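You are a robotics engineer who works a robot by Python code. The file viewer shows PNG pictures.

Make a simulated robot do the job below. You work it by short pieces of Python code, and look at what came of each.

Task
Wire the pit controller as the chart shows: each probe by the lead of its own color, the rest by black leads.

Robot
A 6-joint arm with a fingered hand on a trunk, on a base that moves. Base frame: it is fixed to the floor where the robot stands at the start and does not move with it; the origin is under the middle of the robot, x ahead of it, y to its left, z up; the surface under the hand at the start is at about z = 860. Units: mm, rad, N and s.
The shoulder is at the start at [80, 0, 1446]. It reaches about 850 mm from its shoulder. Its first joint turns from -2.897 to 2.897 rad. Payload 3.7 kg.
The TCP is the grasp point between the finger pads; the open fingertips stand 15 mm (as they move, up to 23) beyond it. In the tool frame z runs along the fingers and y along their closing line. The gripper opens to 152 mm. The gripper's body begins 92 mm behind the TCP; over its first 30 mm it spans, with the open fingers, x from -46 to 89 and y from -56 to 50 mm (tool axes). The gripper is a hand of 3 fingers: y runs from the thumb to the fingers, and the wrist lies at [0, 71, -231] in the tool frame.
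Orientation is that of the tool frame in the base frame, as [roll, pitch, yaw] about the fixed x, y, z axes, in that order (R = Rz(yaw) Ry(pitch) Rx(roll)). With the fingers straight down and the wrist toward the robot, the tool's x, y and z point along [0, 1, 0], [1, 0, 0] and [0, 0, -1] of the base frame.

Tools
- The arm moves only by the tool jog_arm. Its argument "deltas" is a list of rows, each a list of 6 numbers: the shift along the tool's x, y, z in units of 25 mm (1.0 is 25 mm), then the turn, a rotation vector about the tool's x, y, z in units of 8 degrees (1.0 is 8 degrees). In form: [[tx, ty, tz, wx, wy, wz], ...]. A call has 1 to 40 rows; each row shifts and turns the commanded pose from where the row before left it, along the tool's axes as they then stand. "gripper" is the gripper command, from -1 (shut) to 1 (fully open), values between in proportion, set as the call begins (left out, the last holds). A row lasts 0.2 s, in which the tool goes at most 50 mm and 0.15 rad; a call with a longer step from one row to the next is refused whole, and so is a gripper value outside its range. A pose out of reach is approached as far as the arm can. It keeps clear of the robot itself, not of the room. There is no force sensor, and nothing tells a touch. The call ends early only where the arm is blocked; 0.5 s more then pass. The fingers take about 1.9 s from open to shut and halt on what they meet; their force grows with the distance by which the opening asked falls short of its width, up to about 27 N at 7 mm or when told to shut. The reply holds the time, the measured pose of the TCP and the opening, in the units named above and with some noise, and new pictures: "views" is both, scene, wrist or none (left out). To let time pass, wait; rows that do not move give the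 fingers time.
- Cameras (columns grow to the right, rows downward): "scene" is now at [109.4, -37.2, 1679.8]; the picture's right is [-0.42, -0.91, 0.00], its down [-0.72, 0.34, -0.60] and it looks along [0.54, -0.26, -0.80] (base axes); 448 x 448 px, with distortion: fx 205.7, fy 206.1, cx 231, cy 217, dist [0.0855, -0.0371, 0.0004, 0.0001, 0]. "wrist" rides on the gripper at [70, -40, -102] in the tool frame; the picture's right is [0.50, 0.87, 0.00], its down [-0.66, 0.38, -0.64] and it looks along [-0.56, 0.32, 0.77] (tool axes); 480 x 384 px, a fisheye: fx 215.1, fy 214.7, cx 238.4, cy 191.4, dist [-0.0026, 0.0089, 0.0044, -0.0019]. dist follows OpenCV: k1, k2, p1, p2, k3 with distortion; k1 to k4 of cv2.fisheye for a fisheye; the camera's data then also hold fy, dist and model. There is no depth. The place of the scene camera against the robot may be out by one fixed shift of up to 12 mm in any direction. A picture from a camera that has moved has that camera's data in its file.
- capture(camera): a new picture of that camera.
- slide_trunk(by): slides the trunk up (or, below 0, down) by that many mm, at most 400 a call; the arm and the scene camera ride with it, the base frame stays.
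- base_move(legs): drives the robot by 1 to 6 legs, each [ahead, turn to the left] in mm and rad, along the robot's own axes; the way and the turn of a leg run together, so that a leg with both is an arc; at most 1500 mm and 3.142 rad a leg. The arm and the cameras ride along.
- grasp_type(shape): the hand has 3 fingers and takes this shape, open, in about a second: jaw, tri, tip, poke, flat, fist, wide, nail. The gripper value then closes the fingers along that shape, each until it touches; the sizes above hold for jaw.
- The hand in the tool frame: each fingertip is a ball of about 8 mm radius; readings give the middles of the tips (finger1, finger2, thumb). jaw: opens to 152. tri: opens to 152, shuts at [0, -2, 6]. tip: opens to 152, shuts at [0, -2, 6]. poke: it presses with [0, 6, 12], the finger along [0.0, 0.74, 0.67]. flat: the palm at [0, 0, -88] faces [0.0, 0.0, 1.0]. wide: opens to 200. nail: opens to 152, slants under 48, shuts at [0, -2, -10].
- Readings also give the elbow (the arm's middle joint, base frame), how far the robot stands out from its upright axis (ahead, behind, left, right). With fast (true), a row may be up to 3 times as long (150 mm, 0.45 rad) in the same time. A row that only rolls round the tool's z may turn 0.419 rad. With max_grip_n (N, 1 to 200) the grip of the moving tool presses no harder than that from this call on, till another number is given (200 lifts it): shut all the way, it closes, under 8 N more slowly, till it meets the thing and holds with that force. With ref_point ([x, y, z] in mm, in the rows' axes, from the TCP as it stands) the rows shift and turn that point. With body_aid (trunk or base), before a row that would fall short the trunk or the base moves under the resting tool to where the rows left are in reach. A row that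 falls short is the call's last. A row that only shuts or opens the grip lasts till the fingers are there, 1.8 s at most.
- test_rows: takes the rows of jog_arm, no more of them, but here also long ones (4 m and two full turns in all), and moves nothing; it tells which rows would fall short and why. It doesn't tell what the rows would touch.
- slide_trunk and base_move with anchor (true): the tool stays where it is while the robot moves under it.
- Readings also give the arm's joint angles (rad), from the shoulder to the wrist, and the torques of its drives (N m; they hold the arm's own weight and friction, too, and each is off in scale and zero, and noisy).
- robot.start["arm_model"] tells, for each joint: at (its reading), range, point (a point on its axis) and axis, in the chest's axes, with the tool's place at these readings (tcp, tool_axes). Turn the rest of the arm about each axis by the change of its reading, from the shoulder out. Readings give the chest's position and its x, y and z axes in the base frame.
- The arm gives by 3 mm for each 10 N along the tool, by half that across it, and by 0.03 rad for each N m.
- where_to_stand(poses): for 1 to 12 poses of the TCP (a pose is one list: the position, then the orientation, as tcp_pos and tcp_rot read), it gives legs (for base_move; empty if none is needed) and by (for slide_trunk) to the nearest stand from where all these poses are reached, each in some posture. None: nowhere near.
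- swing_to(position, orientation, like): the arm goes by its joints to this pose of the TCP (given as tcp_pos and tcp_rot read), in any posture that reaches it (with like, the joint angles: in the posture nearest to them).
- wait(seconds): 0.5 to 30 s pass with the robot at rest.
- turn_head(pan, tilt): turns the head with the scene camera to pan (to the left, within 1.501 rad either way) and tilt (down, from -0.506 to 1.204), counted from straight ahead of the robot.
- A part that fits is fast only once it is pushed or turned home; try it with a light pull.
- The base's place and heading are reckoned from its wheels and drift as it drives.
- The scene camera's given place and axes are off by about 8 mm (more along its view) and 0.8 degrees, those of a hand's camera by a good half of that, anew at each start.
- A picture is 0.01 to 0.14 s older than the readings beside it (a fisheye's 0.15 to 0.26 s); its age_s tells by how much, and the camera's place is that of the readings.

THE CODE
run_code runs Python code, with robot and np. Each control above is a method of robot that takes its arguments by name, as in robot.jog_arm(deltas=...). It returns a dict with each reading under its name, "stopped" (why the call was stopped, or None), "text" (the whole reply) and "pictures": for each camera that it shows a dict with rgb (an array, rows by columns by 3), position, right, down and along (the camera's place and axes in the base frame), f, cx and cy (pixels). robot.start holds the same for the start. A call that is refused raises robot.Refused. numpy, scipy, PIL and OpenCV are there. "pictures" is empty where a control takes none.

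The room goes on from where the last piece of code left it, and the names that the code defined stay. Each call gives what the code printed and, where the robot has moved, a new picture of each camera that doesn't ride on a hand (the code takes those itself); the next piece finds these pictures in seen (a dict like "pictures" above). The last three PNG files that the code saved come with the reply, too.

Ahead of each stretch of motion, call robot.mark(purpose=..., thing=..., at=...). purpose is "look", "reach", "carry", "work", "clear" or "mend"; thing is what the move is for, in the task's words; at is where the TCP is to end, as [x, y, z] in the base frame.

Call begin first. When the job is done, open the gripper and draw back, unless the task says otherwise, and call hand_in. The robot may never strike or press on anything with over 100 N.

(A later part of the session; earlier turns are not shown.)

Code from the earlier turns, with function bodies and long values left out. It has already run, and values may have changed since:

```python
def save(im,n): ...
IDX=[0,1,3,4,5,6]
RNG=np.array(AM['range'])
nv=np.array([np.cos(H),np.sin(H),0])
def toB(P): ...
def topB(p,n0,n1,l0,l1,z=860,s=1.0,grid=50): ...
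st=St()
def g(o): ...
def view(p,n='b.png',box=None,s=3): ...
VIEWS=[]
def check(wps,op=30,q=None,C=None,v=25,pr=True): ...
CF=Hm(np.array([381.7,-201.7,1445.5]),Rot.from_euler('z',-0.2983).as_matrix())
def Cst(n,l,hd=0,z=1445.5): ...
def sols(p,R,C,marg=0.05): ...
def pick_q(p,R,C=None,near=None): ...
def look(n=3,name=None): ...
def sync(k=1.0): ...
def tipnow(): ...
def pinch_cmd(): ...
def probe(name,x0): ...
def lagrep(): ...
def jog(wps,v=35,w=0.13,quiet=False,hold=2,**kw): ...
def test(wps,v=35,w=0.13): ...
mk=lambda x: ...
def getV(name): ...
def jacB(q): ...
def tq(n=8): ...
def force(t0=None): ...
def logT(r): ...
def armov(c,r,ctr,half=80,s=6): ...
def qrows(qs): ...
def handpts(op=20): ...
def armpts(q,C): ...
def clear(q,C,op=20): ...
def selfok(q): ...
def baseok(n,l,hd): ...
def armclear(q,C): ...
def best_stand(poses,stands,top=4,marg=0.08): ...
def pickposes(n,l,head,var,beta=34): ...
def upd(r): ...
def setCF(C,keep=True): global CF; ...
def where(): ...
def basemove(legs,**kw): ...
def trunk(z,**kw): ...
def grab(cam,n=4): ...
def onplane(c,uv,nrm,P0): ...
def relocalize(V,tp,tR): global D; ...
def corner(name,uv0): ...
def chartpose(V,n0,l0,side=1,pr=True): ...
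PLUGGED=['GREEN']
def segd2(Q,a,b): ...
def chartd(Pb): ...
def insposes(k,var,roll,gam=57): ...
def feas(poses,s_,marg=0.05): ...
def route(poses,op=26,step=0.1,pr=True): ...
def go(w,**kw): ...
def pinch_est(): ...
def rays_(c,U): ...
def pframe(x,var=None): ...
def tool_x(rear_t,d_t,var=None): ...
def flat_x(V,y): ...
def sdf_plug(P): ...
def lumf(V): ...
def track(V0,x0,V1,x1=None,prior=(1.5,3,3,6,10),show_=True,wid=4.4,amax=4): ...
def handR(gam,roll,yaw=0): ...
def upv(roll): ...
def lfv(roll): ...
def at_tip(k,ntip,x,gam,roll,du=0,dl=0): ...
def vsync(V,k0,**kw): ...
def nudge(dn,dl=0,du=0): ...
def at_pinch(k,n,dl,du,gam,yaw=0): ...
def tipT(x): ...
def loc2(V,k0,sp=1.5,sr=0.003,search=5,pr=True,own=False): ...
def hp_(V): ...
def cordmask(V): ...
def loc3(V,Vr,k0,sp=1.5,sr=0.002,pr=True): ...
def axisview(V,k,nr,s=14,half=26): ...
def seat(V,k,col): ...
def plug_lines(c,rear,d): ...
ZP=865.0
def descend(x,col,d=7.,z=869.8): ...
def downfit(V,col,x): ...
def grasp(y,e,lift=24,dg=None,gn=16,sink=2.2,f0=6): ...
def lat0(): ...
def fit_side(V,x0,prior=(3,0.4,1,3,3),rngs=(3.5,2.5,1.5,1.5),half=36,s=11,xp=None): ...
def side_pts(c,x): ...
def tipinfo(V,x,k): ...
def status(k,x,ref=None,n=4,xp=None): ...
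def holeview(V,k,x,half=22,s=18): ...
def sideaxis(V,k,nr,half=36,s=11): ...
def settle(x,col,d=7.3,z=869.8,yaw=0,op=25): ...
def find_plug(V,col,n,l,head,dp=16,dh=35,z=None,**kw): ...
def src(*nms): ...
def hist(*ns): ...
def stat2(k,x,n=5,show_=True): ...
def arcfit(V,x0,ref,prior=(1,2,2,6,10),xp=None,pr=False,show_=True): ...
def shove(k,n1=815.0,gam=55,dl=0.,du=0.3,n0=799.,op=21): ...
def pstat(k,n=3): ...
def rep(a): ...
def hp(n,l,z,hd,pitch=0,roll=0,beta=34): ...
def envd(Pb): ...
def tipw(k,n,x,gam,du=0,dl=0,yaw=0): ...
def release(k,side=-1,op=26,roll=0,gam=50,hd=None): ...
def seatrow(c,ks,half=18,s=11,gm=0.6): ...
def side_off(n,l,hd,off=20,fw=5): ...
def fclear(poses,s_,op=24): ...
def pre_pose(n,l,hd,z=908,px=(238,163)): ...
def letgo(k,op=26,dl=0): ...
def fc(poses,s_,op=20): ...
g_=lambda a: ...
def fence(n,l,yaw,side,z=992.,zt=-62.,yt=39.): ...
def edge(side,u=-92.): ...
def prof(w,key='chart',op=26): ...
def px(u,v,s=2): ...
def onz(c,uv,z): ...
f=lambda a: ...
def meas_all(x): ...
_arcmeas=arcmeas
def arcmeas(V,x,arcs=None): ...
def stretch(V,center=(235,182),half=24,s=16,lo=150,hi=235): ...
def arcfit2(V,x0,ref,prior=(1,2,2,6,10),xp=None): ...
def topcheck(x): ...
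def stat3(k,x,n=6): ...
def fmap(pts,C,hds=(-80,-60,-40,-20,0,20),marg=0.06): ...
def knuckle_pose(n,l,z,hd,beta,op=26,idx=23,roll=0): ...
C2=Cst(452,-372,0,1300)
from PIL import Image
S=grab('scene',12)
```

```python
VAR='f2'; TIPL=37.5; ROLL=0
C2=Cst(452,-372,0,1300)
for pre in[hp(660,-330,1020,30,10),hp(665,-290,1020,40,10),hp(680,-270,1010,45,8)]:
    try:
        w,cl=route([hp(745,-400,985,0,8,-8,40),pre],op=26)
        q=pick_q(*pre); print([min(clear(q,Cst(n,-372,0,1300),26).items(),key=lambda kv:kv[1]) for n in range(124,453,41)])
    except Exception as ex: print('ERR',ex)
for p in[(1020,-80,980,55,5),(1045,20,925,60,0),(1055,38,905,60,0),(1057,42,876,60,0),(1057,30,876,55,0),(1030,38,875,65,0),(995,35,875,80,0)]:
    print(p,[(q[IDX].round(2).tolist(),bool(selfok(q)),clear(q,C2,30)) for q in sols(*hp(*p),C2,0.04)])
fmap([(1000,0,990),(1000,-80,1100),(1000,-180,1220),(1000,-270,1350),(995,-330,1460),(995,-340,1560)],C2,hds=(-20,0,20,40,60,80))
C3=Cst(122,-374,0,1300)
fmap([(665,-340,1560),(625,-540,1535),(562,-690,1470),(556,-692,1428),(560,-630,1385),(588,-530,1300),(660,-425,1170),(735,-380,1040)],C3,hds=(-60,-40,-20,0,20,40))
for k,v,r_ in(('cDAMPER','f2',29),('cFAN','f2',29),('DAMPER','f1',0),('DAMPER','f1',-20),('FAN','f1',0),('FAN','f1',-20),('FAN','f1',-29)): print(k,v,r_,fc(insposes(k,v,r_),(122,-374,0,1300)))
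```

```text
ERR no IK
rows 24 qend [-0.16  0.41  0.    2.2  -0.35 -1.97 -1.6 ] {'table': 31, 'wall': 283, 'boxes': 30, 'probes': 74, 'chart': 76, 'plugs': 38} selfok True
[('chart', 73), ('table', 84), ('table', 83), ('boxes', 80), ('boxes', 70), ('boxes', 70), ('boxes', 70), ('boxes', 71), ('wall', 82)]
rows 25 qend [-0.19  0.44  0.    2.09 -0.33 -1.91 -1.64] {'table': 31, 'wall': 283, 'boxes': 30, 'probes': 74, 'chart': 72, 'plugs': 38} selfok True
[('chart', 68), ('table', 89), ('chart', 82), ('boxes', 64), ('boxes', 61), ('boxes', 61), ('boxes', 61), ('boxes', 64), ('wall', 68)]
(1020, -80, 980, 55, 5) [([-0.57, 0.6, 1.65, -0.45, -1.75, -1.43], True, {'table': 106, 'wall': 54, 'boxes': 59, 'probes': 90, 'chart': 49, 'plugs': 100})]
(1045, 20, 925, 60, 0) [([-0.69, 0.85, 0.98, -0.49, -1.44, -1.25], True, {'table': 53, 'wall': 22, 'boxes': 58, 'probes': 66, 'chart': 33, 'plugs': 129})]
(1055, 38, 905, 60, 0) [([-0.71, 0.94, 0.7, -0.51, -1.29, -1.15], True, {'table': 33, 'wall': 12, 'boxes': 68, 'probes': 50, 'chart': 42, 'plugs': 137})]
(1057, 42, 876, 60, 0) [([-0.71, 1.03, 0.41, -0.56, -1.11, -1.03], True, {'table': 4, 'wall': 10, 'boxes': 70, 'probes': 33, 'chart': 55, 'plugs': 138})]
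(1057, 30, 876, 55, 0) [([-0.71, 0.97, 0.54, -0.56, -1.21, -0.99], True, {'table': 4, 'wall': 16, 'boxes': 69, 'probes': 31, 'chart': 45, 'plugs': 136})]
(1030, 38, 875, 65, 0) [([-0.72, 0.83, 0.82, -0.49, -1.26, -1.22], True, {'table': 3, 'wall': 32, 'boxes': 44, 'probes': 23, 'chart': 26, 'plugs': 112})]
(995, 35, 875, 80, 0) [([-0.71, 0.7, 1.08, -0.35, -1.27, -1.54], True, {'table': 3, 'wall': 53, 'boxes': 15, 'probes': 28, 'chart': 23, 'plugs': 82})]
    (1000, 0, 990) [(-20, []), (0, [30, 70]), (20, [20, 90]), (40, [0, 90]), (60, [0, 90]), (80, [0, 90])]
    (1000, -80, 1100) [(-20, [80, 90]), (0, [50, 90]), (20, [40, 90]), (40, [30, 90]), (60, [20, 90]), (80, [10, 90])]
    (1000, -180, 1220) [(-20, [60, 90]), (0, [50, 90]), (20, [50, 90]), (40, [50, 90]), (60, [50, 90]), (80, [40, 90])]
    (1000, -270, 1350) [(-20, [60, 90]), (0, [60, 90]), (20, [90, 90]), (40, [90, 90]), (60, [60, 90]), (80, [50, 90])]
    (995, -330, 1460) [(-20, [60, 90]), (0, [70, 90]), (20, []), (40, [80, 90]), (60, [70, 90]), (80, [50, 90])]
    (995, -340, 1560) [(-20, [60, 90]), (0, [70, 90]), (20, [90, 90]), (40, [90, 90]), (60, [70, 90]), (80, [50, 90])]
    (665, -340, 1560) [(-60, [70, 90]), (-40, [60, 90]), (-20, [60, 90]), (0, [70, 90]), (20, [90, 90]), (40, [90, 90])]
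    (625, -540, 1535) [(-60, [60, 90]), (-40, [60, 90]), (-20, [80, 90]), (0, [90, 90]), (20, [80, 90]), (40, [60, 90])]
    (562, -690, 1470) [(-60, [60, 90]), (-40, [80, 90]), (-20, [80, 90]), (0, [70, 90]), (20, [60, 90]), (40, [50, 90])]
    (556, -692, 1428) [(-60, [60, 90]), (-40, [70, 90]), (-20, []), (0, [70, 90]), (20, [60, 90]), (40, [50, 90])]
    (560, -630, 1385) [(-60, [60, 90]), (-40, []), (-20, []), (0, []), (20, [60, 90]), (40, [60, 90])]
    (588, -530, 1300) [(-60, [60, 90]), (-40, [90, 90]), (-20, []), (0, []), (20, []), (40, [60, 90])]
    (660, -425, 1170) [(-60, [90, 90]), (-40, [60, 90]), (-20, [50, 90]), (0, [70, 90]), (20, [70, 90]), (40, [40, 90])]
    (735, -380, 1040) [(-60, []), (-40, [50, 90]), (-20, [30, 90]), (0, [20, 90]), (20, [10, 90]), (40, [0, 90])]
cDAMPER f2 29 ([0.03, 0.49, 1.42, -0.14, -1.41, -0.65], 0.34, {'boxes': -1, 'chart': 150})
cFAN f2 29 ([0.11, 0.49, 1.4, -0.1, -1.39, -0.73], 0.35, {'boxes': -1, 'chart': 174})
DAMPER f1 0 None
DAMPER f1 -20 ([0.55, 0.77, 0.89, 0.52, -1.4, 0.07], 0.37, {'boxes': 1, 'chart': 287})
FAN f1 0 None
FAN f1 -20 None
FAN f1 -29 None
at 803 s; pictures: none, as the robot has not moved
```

```python
for n in(122,160,200,240):
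    s_=(n,-374,0,1300); print('stand',n)
    for k,v,r_ in(('cDAMPER','f2',29),('cFAN','f2',29),('DAMPER','f1',0),('DAMPER','f1',-15),('DAMPER','f1',-29),('FAN','f1',0),('FAN','f1',-15),('FAN','f1',-29),('j5','f1',0)): print('   ',k,v,r_,fc(insposes(k,v,r_),s_))
    for n_,l_,h in[(540,-640,-93),(600,-680,-93),(620,-720,-80),(640,-740,-70)]: print('    pick',(n_,l_,h),fc(pickposes(n_,l_,h,'f1'),s_,26))
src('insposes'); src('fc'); print(RNG)
```

```text
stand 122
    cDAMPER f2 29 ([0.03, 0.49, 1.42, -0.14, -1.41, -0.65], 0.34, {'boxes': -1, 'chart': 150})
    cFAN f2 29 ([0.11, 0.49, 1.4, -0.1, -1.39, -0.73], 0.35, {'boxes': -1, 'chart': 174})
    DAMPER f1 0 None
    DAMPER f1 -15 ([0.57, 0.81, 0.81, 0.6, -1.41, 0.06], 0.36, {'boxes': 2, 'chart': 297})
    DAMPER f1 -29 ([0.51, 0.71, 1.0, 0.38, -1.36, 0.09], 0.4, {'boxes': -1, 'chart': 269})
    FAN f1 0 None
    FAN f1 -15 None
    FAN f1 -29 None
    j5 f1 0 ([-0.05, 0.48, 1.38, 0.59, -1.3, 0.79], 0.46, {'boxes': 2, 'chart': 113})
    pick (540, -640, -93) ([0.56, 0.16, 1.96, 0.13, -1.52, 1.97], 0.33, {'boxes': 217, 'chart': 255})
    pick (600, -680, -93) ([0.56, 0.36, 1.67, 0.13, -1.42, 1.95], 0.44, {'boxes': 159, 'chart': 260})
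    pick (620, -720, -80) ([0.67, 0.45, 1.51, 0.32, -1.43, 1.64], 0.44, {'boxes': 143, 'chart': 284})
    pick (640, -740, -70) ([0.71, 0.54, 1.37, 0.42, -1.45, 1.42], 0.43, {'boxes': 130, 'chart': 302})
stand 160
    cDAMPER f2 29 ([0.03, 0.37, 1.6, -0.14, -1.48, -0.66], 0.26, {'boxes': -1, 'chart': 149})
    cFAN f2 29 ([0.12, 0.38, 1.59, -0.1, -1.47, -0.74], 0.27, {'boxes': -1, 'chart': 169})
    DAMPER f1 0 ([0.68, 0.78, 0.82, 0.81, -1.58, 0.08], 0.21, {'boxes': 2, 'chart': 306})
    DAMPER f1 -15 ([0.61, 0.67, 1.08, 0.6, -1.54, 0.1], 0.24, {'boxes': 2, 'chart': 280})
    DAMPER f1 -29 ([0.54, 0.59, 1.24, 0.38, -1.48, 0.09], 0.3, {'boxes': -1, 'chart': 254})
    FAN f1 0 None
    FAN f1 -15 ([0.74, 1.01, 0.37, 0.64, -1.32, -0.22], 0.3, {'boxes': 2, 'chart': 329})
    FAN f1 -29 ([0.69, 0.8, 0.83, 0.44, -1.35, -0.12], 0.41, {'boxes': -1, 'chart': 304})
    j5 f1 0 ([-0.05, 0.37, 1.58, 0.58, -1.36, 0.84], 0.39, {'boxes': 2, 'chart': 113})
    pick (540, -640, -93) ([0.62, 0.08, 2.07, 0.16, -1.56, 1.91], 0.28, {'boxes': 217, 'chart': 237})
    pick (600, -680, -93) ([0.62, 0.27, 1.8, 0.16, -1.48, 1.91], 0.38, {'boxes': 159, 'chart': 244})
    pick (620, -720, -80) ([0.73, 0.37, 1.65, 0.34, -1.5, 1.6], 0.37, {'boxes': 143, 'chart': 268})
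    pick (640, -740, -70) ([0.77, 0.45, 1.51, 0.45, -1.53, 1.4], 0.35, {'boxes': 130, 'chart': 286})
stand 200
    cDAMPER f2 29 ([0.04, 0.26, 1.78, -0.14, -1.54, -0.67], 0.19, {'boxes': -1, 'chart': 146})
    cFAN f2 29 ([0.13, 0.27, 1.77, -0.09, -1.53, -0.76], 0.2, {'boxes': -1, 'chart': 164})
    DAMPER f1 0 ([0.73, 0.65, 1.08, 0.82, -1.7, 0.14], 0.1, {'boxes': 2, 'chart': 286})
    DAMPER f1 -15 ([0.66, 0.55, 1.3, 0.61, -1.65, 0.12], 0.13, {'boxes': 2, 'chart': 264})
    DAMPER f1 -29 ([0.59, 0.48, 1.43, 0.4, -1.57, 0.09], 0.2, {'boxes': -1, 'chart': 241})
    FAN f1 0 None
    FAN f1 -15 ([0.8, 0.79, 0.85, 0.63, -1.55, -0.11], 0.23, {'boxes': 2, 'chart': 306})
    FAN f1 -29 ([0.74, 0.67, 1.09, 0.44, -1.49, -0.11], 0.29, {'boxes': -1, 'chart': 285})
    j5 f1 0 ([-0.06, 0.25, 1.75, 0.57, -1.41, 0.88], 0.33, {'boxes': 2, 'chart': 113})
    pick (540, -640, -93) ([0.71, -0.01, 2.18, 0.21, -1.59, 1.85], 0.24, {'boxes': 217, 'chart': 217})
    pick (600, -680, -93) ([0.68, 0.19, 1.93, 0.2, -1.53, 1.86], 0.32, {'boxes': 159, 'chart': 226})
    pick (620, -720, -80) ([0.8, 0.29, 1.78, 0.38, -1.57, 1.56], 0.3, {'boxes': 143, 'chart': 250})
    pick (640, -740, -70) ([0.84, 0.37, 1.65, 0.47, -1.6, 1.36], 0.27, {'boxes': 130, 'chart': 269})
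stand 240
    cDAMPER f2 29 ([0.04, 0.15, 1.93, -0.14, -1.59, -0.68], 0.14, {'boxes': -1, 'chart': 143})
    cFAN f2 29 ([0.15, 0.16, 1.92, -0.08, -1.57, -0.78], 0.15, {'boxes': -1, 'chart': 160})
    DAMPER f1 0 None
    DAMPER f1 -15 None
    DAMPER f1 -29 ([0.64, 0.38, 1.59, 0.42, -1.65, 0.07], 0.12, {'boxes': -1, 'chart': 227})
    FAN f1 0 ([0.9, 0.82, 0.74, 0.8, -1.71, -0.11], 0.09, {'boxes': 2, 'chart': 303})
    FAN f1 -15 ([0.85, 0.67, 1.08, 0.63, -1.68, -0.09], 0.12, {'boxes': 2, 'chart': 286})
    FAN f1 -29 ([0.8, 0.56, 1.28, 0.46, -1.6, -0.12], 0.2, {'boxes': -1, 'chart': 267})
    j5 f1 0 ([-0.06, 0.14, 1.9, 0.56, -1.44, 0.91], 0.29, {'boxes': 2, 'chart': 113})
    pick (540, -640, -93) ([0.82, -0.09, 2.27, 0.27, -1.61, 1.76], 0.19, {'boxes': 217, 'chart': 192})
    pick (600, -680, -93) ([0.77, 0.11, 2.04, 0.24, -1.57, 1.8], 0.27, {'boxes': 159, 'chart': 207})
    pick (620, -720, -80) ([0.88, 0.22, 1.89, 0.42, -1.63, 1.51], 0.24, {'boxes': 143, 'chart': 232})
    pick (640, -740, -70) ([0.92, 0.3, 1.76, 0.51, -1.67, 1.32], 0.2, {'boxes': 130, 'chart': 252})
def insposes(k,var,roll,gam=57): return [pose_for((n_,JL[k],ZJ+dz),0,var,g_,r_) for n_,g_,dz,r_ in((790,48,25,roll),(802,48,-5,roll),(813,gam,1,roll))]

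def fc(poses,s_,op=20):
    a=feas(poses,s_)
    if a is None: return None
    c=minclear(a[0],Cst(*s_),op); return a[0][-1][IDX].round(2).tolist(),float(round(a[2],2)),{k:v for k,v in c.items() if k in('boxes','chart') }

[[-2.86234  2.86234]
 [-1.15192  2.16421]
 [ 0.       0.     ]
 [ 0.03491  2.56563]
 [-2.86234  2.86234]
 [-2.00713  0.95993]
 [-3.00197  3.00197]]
at 803 s; pictures: none, as the robot has not moved
```

```python
pre=hp(665,-290,1020,40,10)
w,cl=route([hp(745,-400,985,0,8,-8,40),pre],op=26)
robot.mark(purpose='reach',thing='left plug of the second black lead',at=list(map(float,hp(1057,42,876,60)[0])))
if min(cl.values())>10 and go(w,hold=0,gripper=g(30)):
    r=basemove([[330,0.010]])
    if not r['stopped']:
        V=look(5,'k2a'); view(V,'w.png',s=2); save(topB(V,860,1130,-480,60,z=863,s=3,grid=20),'t.png')
```

```text
rows 24 qend [-0.16  0.41  0.    2.2  -0.35 -1.97 -1.6 ] {'table': 31, 'wall': 283, 'boxes': 30, 'probes': 74, 'chart': 76, 'plugs': 38} selfok True
test(24 rows): every row is in reach
t 808.6 pinch [ 665.2 -289.1 1022.2] fk-cmd [0.2 0.8 2.2] [-0.17  0.12 -0.13] open 29.0 rho [23.1 24.1 23.6] z [ -9.9  -9.8 -10. ] tipz [1018.9 1043.6 1018.7] 
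   q [-0.164, 0.417, 0.0, 2.197, -0.361, -1.977, -1.607] tq [0.01, 11.07, -0.44, 3.38, -0.02, 0.83, 0.08]
base [ 453.9 -371.6 1300. ] hd -0.0
t 811.0 pinch [ 995.1 -285.9 1022.4] fk-cmd [ 1.  -0.   2.4] [-0.16  0.06 -0.19] open 29.0 rho [23.1 24.1 23.6] z [ -9.9  -9.8 -10. ] tipz [1019.1 1043.8 1018.9] 
   q [-0.162, 0.417, 0.0, 2.196, -0.361, -1.977, -1.606] tq [-0.57, 10.62, -0.76, 3.8, -0.14, 0.9, 0.07]
at 811 s; pictures: scene, w.png, t.png
```

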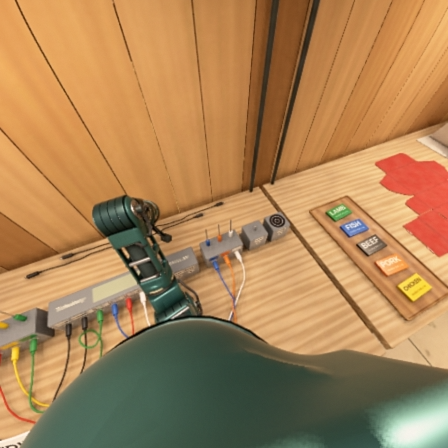

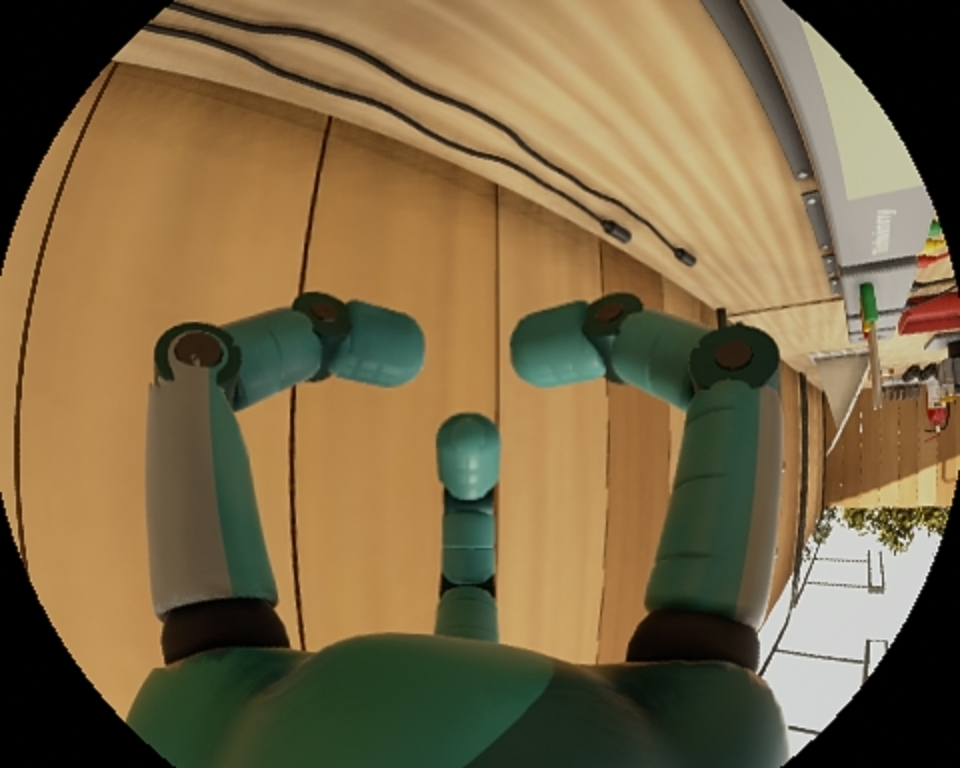

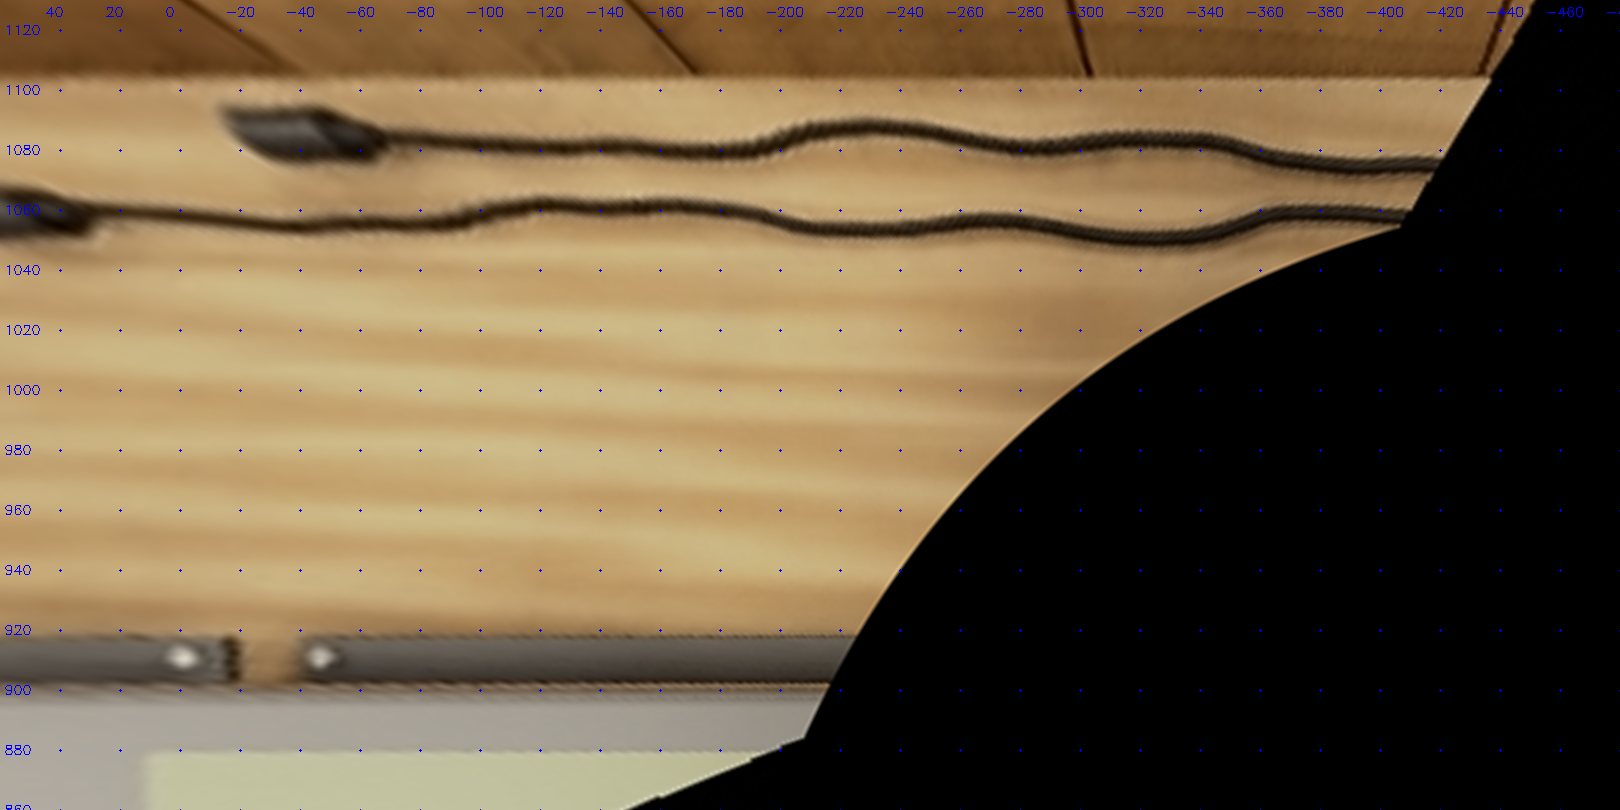

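```python
relocalize(V,V['tp']+2.0*nv,V['tR']); sync()
def hpB(p,op=30,idx=(7,21,14,11,25,0)):
    P=toB(handpts(op)[list(idx),:3]@p[1].T+p[0]); return P.round(0).tolist()
print(handpts(30)[[7,14,21,11,25]].round(1))
for a in[(1057,44,876,60,0,0,34),(1057,44,874,60,0,0,44),(1057,44,874,62,0,0,48),(1057,50,874,60,0,0,46),(1030,42,874,68,0,0,42),(1005,40,874,75,0,0,36)]:
    p=hp(*a); print(a,hpB(p),[(q[IDX].round(2).tolist(),clear(q,CF,30)) for q in sols(*p,CF,0.04)])
```

```text
base [ 455.9 -371.6 1300. ] hd -0.0
[[ 19.9  11.5 -10.    8. ]
 [-19.9  11.5 -10.    8. ]
 [ -0.  -23.  -10.    8. ]
 [ 57.2  33.  -43.   11. ]
 [ -0.  -66.1 -43.   11. ]]
(1057, 44, 876, 60, 0, 0, 34) [[1038.0, 51.0, 873.0], [1072.0, 31.0, 873.0], [1069.0, 66.0, 893.0], [987.0, 38.0, 889.0], [1087.0, -19.0, 889.0], [997.0, -60.0, 913.0]] [([-0.72, 1.0, 0.47, -0.55, -1.14, -1.04], {'table': 4, 'wall': 10, 'boxes': 70, 'probes': 32, 'chart': 52, 'plugs': 138})]
(1057, 44, 874, 60, 0, 0, 44) [[1038.0, 51.0, 871.0], [1073.0, 31.0, 871.0], [1068.0, 63.0, 895.0], [987.0, 37.0, 880.0], [1086.0, -21.0, 880.0], [994.0, -64.0, 890.0]] [([-0.7, 0.79, 0.83, -0.48, -1.12, -1.06], {'table': -1, 'wall': 11, 'boxes': 70, 'probes': 23, 'chart': 30, 'plugs': 102})]
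(1057, 44, 874, 62, 0, 0, 48) [[1038.0, 51.0, 871.0], [1073.0, 32.0, 871.0], [1066.0, 62.0, 896.0], [987.0, 34.0, 877.0], [1088.0, -20.0, 877.0], [998.0, -67.0, 881.0]] [([-0.68, 0.73, 0.91, -0.44, -1.06, -1.09], {'table': -3, 'wall': 9, 'boxes': 67, 'probes': 29, 'chart': 31, 'plugs': 90})]
(1057, 50, 874, 60, 0, 0, 46) [[1038.0, 57.0, 871.0], [1073.0, 37.0, 871.0], [1067.0, 68.0, 896.0], [987.0, 42.0, 878.0], [1086.0, -15.0, 878.0], [994.0, -58.0, 885.0]] [([-0.7, 0.78, 0.83, -0.48, -1.09, -1.03], {'table': -2, 'wall': 11, 'boxes': 67, 'probes': 19, 'chart': 29, 'plugs': 99})]
(1030, 42, 874, 68, 0, 0, 42) [[1010.0, 46.0, 871.0], [1047.0, 31.0, 871.0], [1038.0, 63.0, 894.0], [961.0, 25.0, 881.0], [1068.0, -18.0, 881.0], [983.0, -73.0, 894.0]] [([-0.7, 0.71, 1.0, -0.4, -1.17, -1.26], {'table': -1, 'wall': 29, 'boxes': 44, 'probes': 26, 'chart': 27, 'plugs': 91})]
(1005, 40, 874, 75, 0, 0, 36) [[985.0, 42.0, 871.0], [1023.0, 31.0, 871.0], [1011.0, 63.0, 892.0], [939.0, 16.0, 885.0], [1050.0, -14.0, 885.0], [973.0, -77.0, 907.0]] [([-0.72, 0.7, 1.06, -0.38, -1.26, -1.42], {'table': 1, 'wall': 47, 'boxes': 22, 'probes': 25, 'chart': 24, 'plugs': 90})]
at 811 s; pictures: none, as the robot has not moved
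```

```python
w,cl=route([hp(1020,-80,985,54,5),hp(1046,28,925,60),hp(1051,40,903,60)],op=30)
w=[(p,R,34) for p,R,_ in w]
if min(cl.values())>10 and go(w,hold=3):
    V=look(6,'k2L'); view(V,'w.png',s=2); x=find_plug(V,'black',1057,36,88,dp=12,dh=16,z=ZP); save(topB(V,980,1120,-80,100,z=863,s=6,grid=20),'t.png')
```

```text
rows 13 qend [-0.72  0.91  0.    0.75 -0.51 -1.32 -1.15] {'table': 31, 'wall': 16, 'boxes': 59, 'probes': 46, 'chart': 34, 'plugs': 80} selfok True
test(18 rows): every row is in reach
t 815.2 pinch [1050.9   40.5  903.1] fk-cmd [-0.2  0.5  0.1] [0.05 0.23 0.12] open 29.0 rho [23.1 24.1 23.6] z [ -9.9  -9.8 -10. ] tipz [900.5 920.3 900.2] 
   q [-0.719, 0.915, 0.0, 0.752, -0.508, -1.316, -1.154] tq [-0.36, 16.99, -0.5, 5.44, -0.31, 0.5, -0.03]
coarse [   0.44 1061.5    39.     96.  ]
plug black rear n,l,head,z [1060.5   34.7   93.2  865. ] sd [0.18 0.17 0.54 0.01] med 0.16 [34]
at 815 s; pictures: scene, w.png, fit.png, t.png
```

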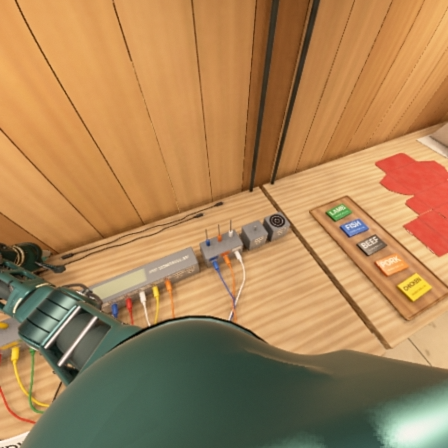

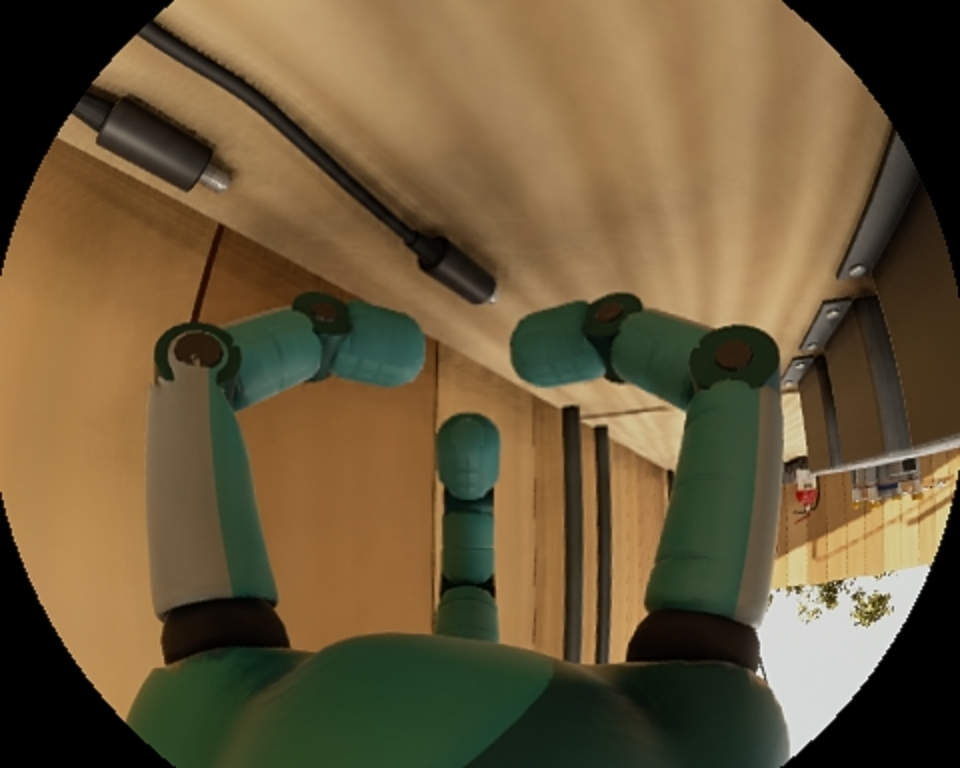

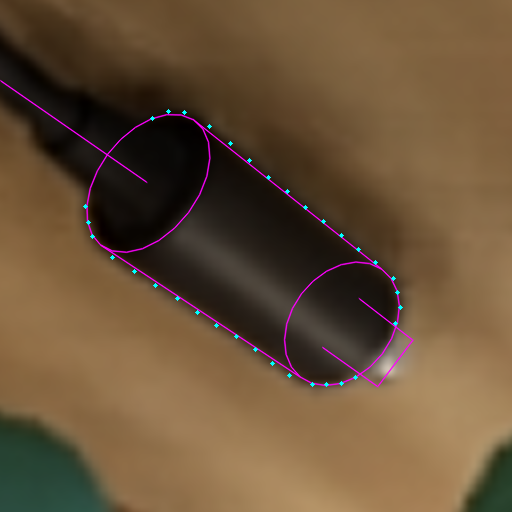

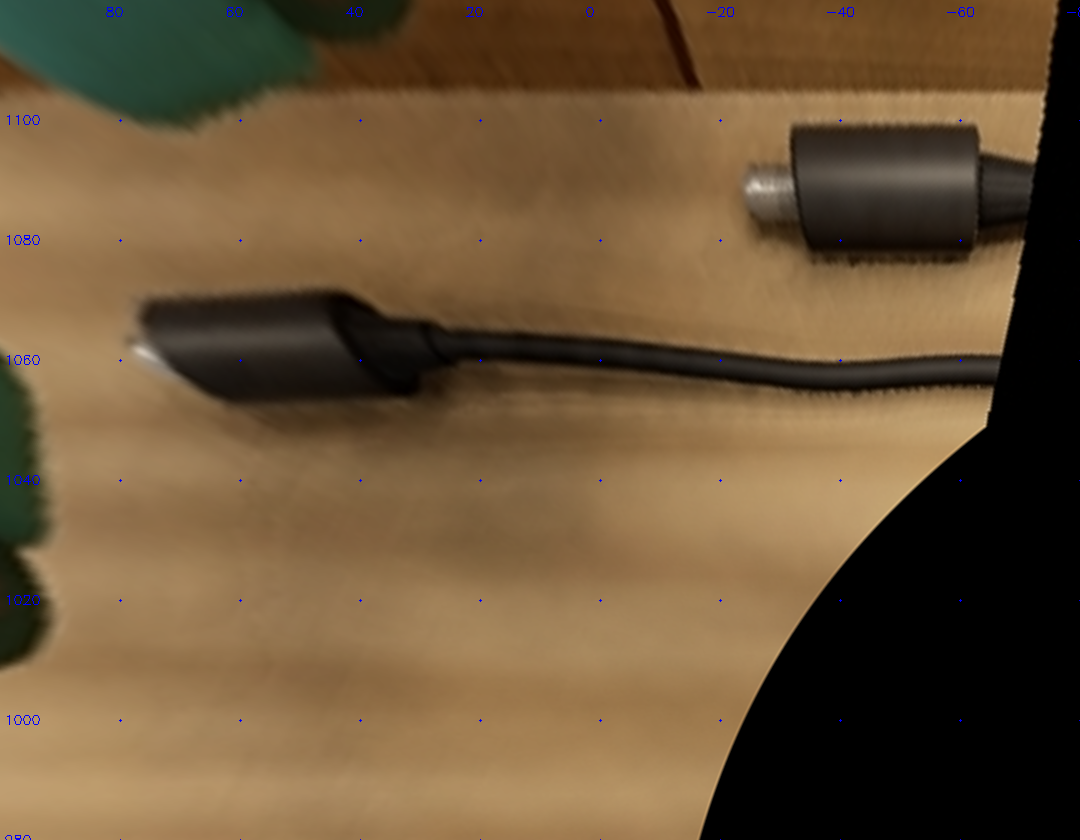

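```python
sync()
w=[hp(1060,51,885,57,0,0,36)+(11,),hp(1061,51.5,873,57,0,0,36)+(6,)]
w2=[hp(1048,52,872.3,61,0,0,36)+(7,),hp(1030,50,872.3,68,0,0,35)+(9,),hp(1012,47,872.6,76,0,0,34)+(8,)]
bad,path=check(w+w2,op=30)
if bad<0.01 and test(w+w2):
    jog(w,hold=0,quiet=True)
    robot.mark(purpose='work',thing='draw the black plug away from the wall',at=list(map(float,w2[-1][0])))
    jog(w2,hold=3)
    V=look(6,'k2L1'); view(V,'w.png',s=2); x=find_plug(V,'black',1015,35,82,dp=12,dh=28,z=ZP); save(topB(V,940,1120,-80,100,z=863,s=5,grid=20),'t.png')
```

```text
ik err 3.7571 margins [1.97 0.6  0.   0.76 0.   0.  ] maxstep 3.88 qend [-0.68  1.22  0.    0.31 -0.44 -0.98  3.  ] {'table': 0, 'wall': -64, 'boxes': 73, 'probes': 27, 'chart': 50, 'plugs': 140}
at 815 s; pictures: none, as the robot has not moved
```

```python
for a in[(1060,51,885,57,0,0,36),(1061,51.5,873,57,0,0,36),(1061,48,873,57,0,0,38),(1061,50,873,58,0,0,40),(1060,46,873,58,0,0,37),(1048,52,872.3,61,0,0,36),(1030,50,872.3,68,0,0,35),(1012,47,872.6,76,0,0,34)]:
    p=hp(*a); print(a,hpB(p),[(q[IDX].round(2).tolist(),clear(q,CF,30)) for q in sols(*p,CF,0.04)])
```

```text
(1060, 51, 885, 57, 0, 0, 36) [[1041.0, 59.0, 882.0], [1075.0, 37.0, 882.0], [1073.0, 71.0, 903.0], [990.0, 48.0, 896.0], [1086.0, -14.0, 896.0], [994.0, -51.0, 918.0]] [([-0.73, 1.0, 0.48, -0.56, -1.16, -0.98], {'table': 12, 'wall': 11, 'boxes': 73, 'probes': 32, 'chart': 50, 'plugs': 140})]
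(1061, 51.5, 873, 57, 0, 0, 36) [[1042.0, 59.0, 870.0], [1076.0, 38.0, 870.0], [1074.0, 72.0, 891.0], [991.0, 49.0, 884.0], [1087.0, -14.0, 884.0], [995.0, -50.0, 906.0]] []
(1061, 48, 873, 57, 0, 0, 38) [[1042.0, 56.0, 870.0], [1076.0, 34.0, 870.0], [1074.0, 68.0, 891.0], [991.0, 45.0, 883.0], [1087.0, -17.0, 883.0], [994.0, -54.0, 902.0]] [([-0.72, 0.95, 0.53, -0.56, -1.12, -0.96], {'table': -1, 'wall': 10, 'boxes': 74, 'probes': 22, 'chart': 44, 'plugs': 138})]
(1061, 50, 873, 58, 0, 0, 40) [[1042.0, 58.0, 870.0], [1076.0, 37.0, 870.0], [1073.0, 69.0, 892.0], [991.0, 45.0, 882.0], [1088.0, -15.0, 882.0], [995.0, -54.0, 897.0]] [([-0.72, 0.91, 0.61, -0.54, -1.12, -0.99], {'table': -1, 'wall': 9, 'boxes': 74, 'probes': 20, 'chart': 39, 'plugs': 128})]
(1060, 46, 873, 58, 0, 0, 37) [[1041.0, 54.0, 870.0], [1075.0, 32.0, 870.0], [1073.0, 66.0, 891.0], [990.0, 42.0, 884.0], [1087.0, -19.0, 884.0], [995.0, -57.0, 904.0]] [([-0.72, 0.96, 0.53, -0.55, -1.13, -0.99], {'table': 0, 'wall': 10, 'boxes': 73, 'probes': 25, 'chart': 45, 'plugs': 139})]
(1048, 52, 872.3, 61, 0, 0, 36) [[1029.0, 58.0, 870.0], [1064.0, 39.0, 870.0], [1060.0, 73.0, 890.0], [978.0, 44.0, 884.0], [1078.0, -11.0, 884.0], [989.0, -54.0, 905.0]] [([-0.73, 0.93, 0.59, -0.53, -1.16, -1.06], {'table': -1, 'wall': 19, 'boxes': 61, 'probes': 19, 'chart': 38, 'plugs': 129})]
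(1030, 50, 872.3, 68, 0, 0, 35) [[1010.0, 54.0, 870.0], [1047.0, 39.0, 870.0], [1039.0, 73.0, 890.0], [962.0, 34.0, 884.0], [1068.0, -9.0, 884.0], [984.0, -62.0, 907.0]] [([-0.73, 0.84, 0.79, -0.47, -1.21, -1.24], {'table': 0, 'wall': 29, 'boxes': 45, 'probes': 19, 'chart': 28, 'plugs': 113})]
(1012, 47, 872.6, 76, 0, 0, 34) [[992.0, 48.0, 870.0], [1030.0, 39.0, 870.0], [1018.0, 71.0, 889.0], [947.0, 22.0, 885.0], [1058.0, -6.0, 885.0], [983.0, -69.0, 910.0]] [([-0.72, 0.77, 0.94, -0.4, -1.23, -1.43], {'table': 0, 'wall': 39, 'boxes': 30, 'probes': 22, 'chart': 24, 'plugs': 98})]
at 815 s; pictures: none, as the robot has not moved
```

```python
w=[hp(1060,49.5,885,57.5,0,0,38)+(11,),hp(1061,50,873.5,58,0,0,40)+(6,)]
w2=[hp(1048,51,872.8,61,0,0,38)+(7,),hp(1030,50,872.6,68,0,0,35.5)+(9,),hp(1012,47,872.8,76,0,0,34)+(8,)]
bad,path=check(w+w2,op=30)
if bad<0.01 and test(w+w2):
    jog(w,hold=0,quiet=True)
    robot.mark(purpose='work',thing='draw the black plug away from the wall',at=list(map(float,w2[-1][0])))
    jog(w2,hold=3)
    V=look(6,'k2L1'); view(V,'w.png',s=2); x=find_plug(V,'black',1015,35,82,dp=12,dh=28,z=ZP); save(topB(V,940,1120,-80,100,z=863,s=5,grid=20),'t.png')
```

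```text
ik err 0.0001 margins [2.14 1.23 0.57 2.32 0.78 1.58] maxstep 0.09 qend [-0.72  0.77  0.    0.94 -0.4  -1.23 -1.43] {'table': -1, 'wall': 9, 'boxes': 30, 'probes': 18, 'chart': 24, 'plugs': 98}
test(12 rows): every row is in reach
t 818.6 pinch [1012.5   46.   872.7] fk-cmd [ 0.5 -1.  -0.1] [-0.11 -0.37 -0.13] open 29.9 rho [22.2 24.1 23.6] z [ -9.6  -9.8 -10. ] tipz [869.9 889.9 869.9] 
   q [-0.723, 0.763, 0.0, 0.946, -0.405, -1.229, -1.424] tq [-0.26, 15.24, -0.25, 4.71, -0.22, 0.69, 0.0]
coarse [   0.4 1021.    38.   102. ]
plug black rear n,l,head,z [1019.3   32.3  100.8  865. ] sd [0.24 0.3  0.72 0.01] med 0.31 [30]
at 819 s; pictures: scene, w.png, fit.png, t.png
```

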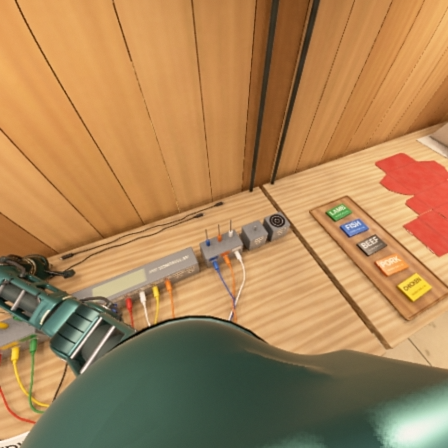

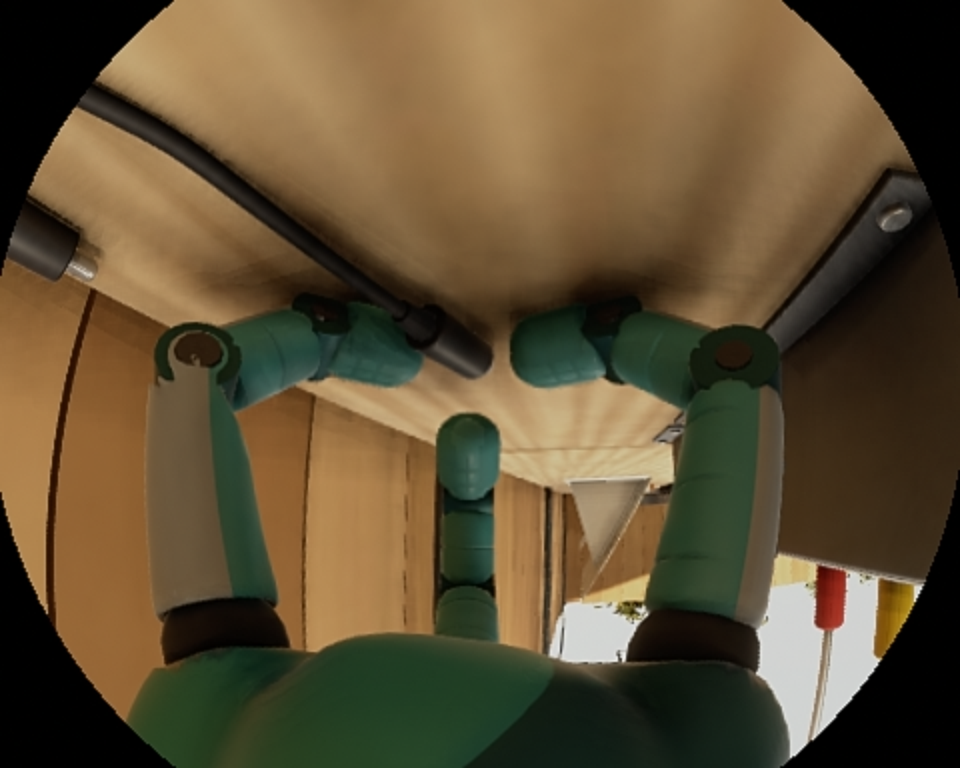

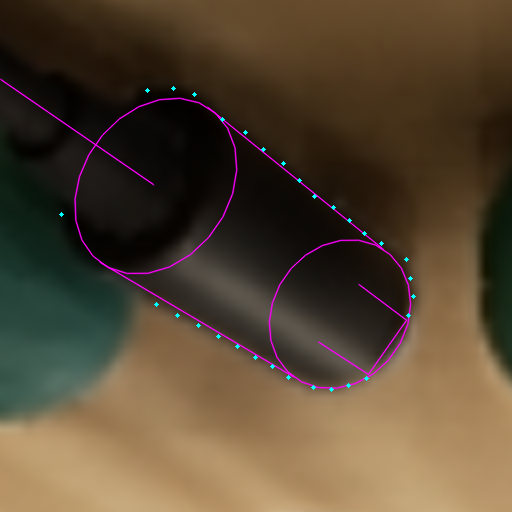

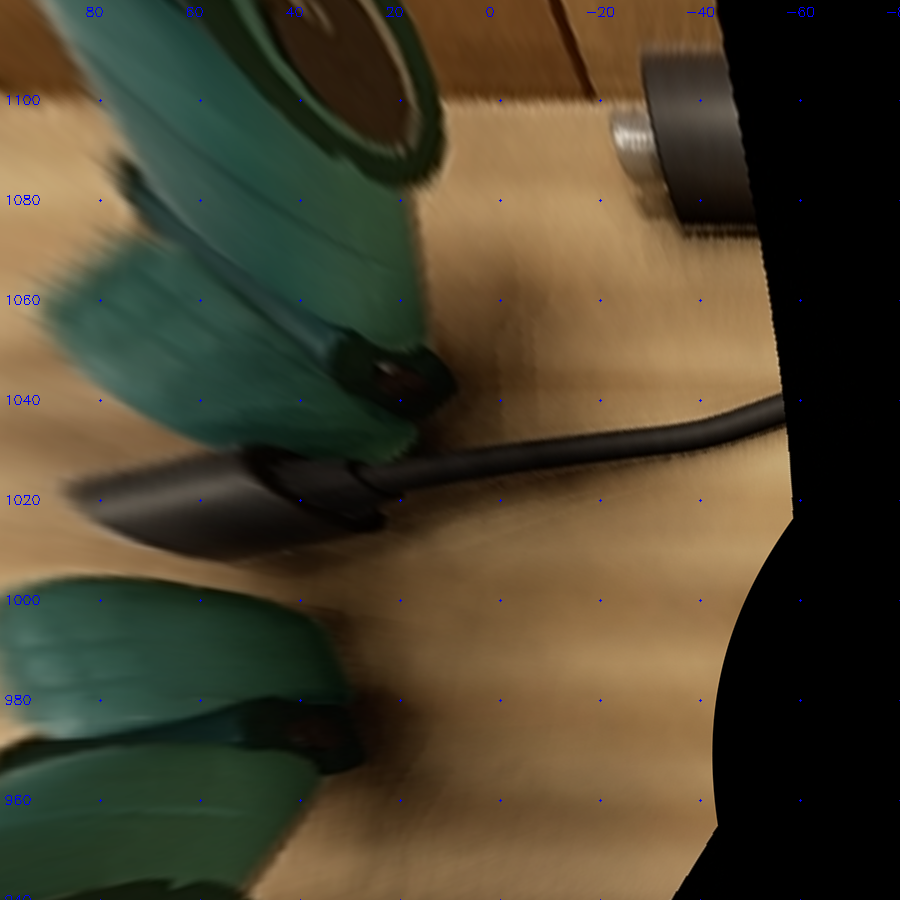

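```python
for a in[(1018,39.5,873,101),(1018,39.5,869.4,101),(1018,39.5,869.4,97),(1018,39.5,895,101),(1005,20,960,90,5)]:
    p=hp(*a); print(a,hpB(p,24),[(q[IDX].round(2).tolist(),bool(selfok(q)),clear(q,CF,24)) for q in sols(*p,CF,0.04)])
```

```text
(1018, 39.5, 873, 101) [[1001.0, 34.0, 871.0], [1035.0, 40.0, 871.0], [1014.0, 61.0, 888.0], [971.0, -10.0, 886.0], [1080.0, 12.0, 886.0], [1041.0, -79.0, 910.0]] [([-0.62, 0.83, 0.81, -0.1, -1.03, -1.99], True, {'table': 1, 'wall': 17, 'boxes': 54, 'probes': 66, 'chart': 48, 'plugs': 116})]
(1018, 39.5, 869.4, 101) [[1001.0, 34.0, 868.0], [1035.0, 40.0, 868.0], [1014.0, 61.0, 884.0], [971.0, -10.0, 883.0], [1080.0, 12.0, 883.0], [1041.0, -79.0, 907.0]] [([-0.62, 0.83, 0.8, -0.1, -1.02, -1.98], True, {'table': -2, 'wall': 17, 'boxes': 54, 'probes': 64, 'chart': 48, 'plugs': 115})]
(1018, 39.5, 869.4, 97) [[1001.0, 35.0, 868.0], [1035.0, 39.0, 868.0], [1015.0, 62.0, 884.0], [968.0, -6.0, 883.0], [1078.0, 7.0, 883.0], [1032.0, -80.0, 907.0]] [([-0.63, 0.81, 0.84, -0.15, -1.05, -1.89], True, {'table': -2, 'wall': 19, 'boxes': 51, 'probes': 59, 'chart': 44, 'plugs': 111})]
(1018, 39.5, 895, 101) [[1001.0, 34.0, 893.0], [1035.0, 40.0, 893.0], [1014.0, 61.0, 910.0], [971.0, -10.0, 908.0], [1080.0, 12.0, 908.0], [1041.0, -79.0, 932.0]] [([-0.62, 0.83, 0.9, -0.09, -1.12, -1.99], True, {'table': 23, 'wall': 17, 'boxes': 54, 'probes': 70, 'chart': 48, 'plugs': 122})]
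(1005, 20, 960, 90, 5) [[988.0, 18.0, 958.0], [1022.0, 18.0, 958.0], [1005.0, 41.0, 977.0], [950.0, -20.0, 970.0], [1060.0, -20.0, 970.0], [1005.0, -103.0, 987.0]] [([-0.61, 0.72, 1.34, -0.13, -1.43, -1.82], True, {'table': 87, 'wall': 37, 'boxes': 45, 'probes': 49, 'chart': 43, 'plugs': 116})]
at 819 s; pictures: none, as the robot has not moved
```

```python
ARCS=None
def arcmeas(V,x,arcs=None): return _arcmeas(V,x,arcs or ARCS) if (arcs or ARCS) else _arcmeas(V,x)
sync()
w=[hp(1016,43,874.5,89)+(6,),hp(1018.3,39.6,873,100)+(6,),hp(1018.3,39.6,869.6,100)+(3.1,)]
robot.mark(purpose='reach',thing='left plug of the second black lead',at=list(map(float,w[-1][0])))
check(w,op=24); jog(w,hold=3,gripper=g(24))
Vd=look(8,'down'); y,e=downfit(Vd,'black',np.array([1019.3,32.3,100.])); view(Vd,'w.png',s=2)
```

```text
ik err 0.0001 margins [2.16 1.34 0.77 2.5  0.81 1.04] maxstep 0.13 qend [-0.62  0.83  0.    0.81 -0.11 -1.02 -1.96] {'table': -2, 'wall': 17, 'boxes': 35, 'probes': 30, 'chart': 28, 'plugs': 103}
t 820.7 pinch [1018.8   40.7  871.5] fk-cmd [0.5 1.1 1.9] [-0.22  0.02 -0.1 ] open 24.1 rho [19.7 19.4 20.9] z [-10.4 -10.2 -10.3] tipz [870.3 886.4 869.7] 
   q [-0.625, 0.831, 0.0, 0.806, -0.115, -1.03, -1.958] tq [-0.01, 14.7, -0.84, 3.9, -0.23, 0.48, -0.17]
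plug black rear n,l,head,z [1020.2   31.4  103.6  864.9] sd [0.17 0.33 0.42 0.01] med 0.20 [37]
pinch ahead of rear 9.4, left -0.8
at 821 s; pictures: scene, fit.png, w.png
```

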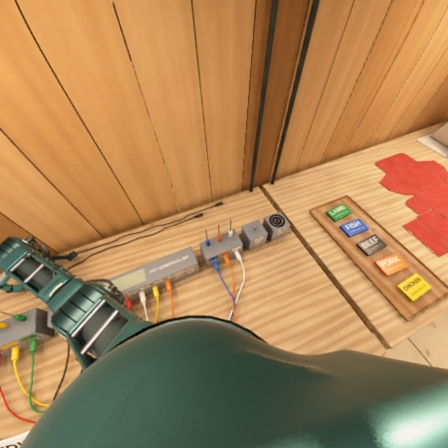

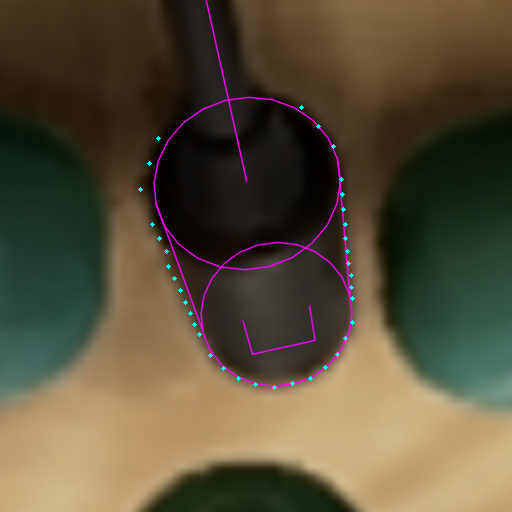

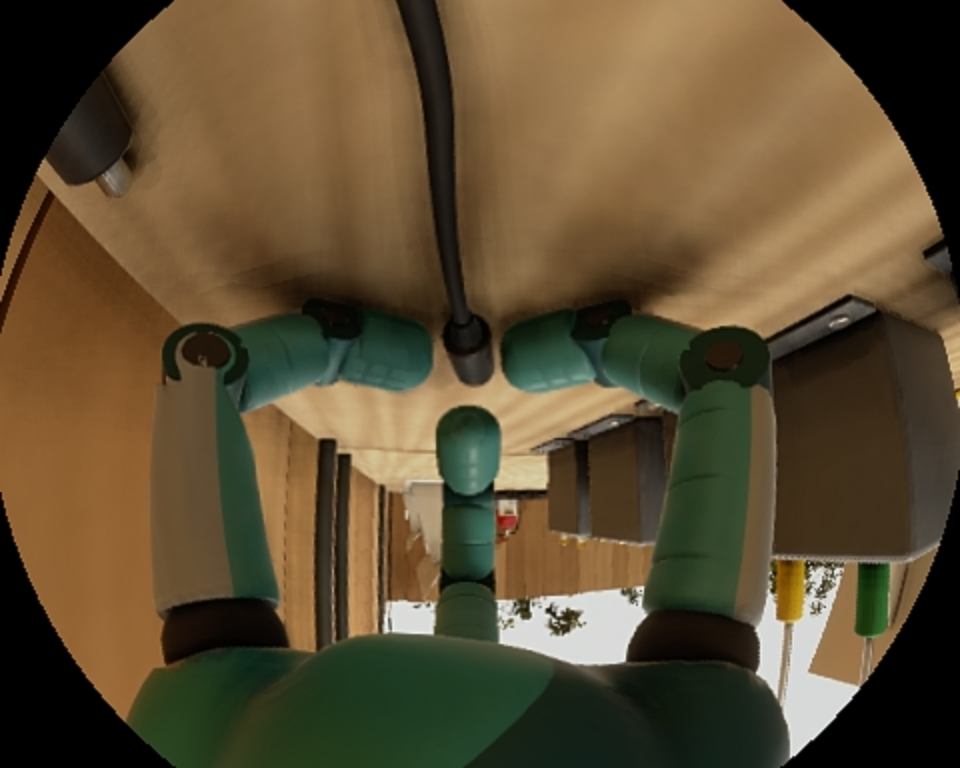

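```python
REF=(Vd,flat_x(Vd,y)); print(REF[1])
V=grasp(y,e,dg=7.5,sink=2.6)
xt,im=arcfit(V,[-7.2,0.2,-5.8,0,34],REF); save(im,'fit2.png'); print(lat0(),st.tips.ravel(),topcheck(xt)); view(V,'w.png',s=2)
```

```text
[-9.47597432  0.22786351 -6.59977918  3.70246122 33.79007232]
closed 11.0 [ 12.4   6.3 -10.4  -7.7   5.7 -13.1   0.  -14.1  -9.9] [1018.1   37.9  870. ]
lifted 10.4
t 825.6 pinch [1018.1   38.   894.1] fk-cmd [0.2 0.5 0.6] [ 0.4   0.27 -0.06] open 9.7 rho [12.9  7.4 14.1] z [ -9.7 -14.7  -9.9] tipz [894.1 906.1 893.9] 
   q [-0.607, 0.833, 0.0, 0.885, -0.049, -1.101, -2.056] tq [-0.13, 17.21, -0.42, 5.53, 0.13, 0.8, -0.04]
arcfit [-7.04  0.25 -4.11 -2.46 40.4 ] sd [0.95 0.11 0.19 0.66 0.49]
-0.5774990747593115 [ 11.2   6.3  -9.7  -6.2   4.1 -14.7   0.  -14.1  -9.9] 17.0
at 826 s; pictures: scene, fit2.png, w.png
```

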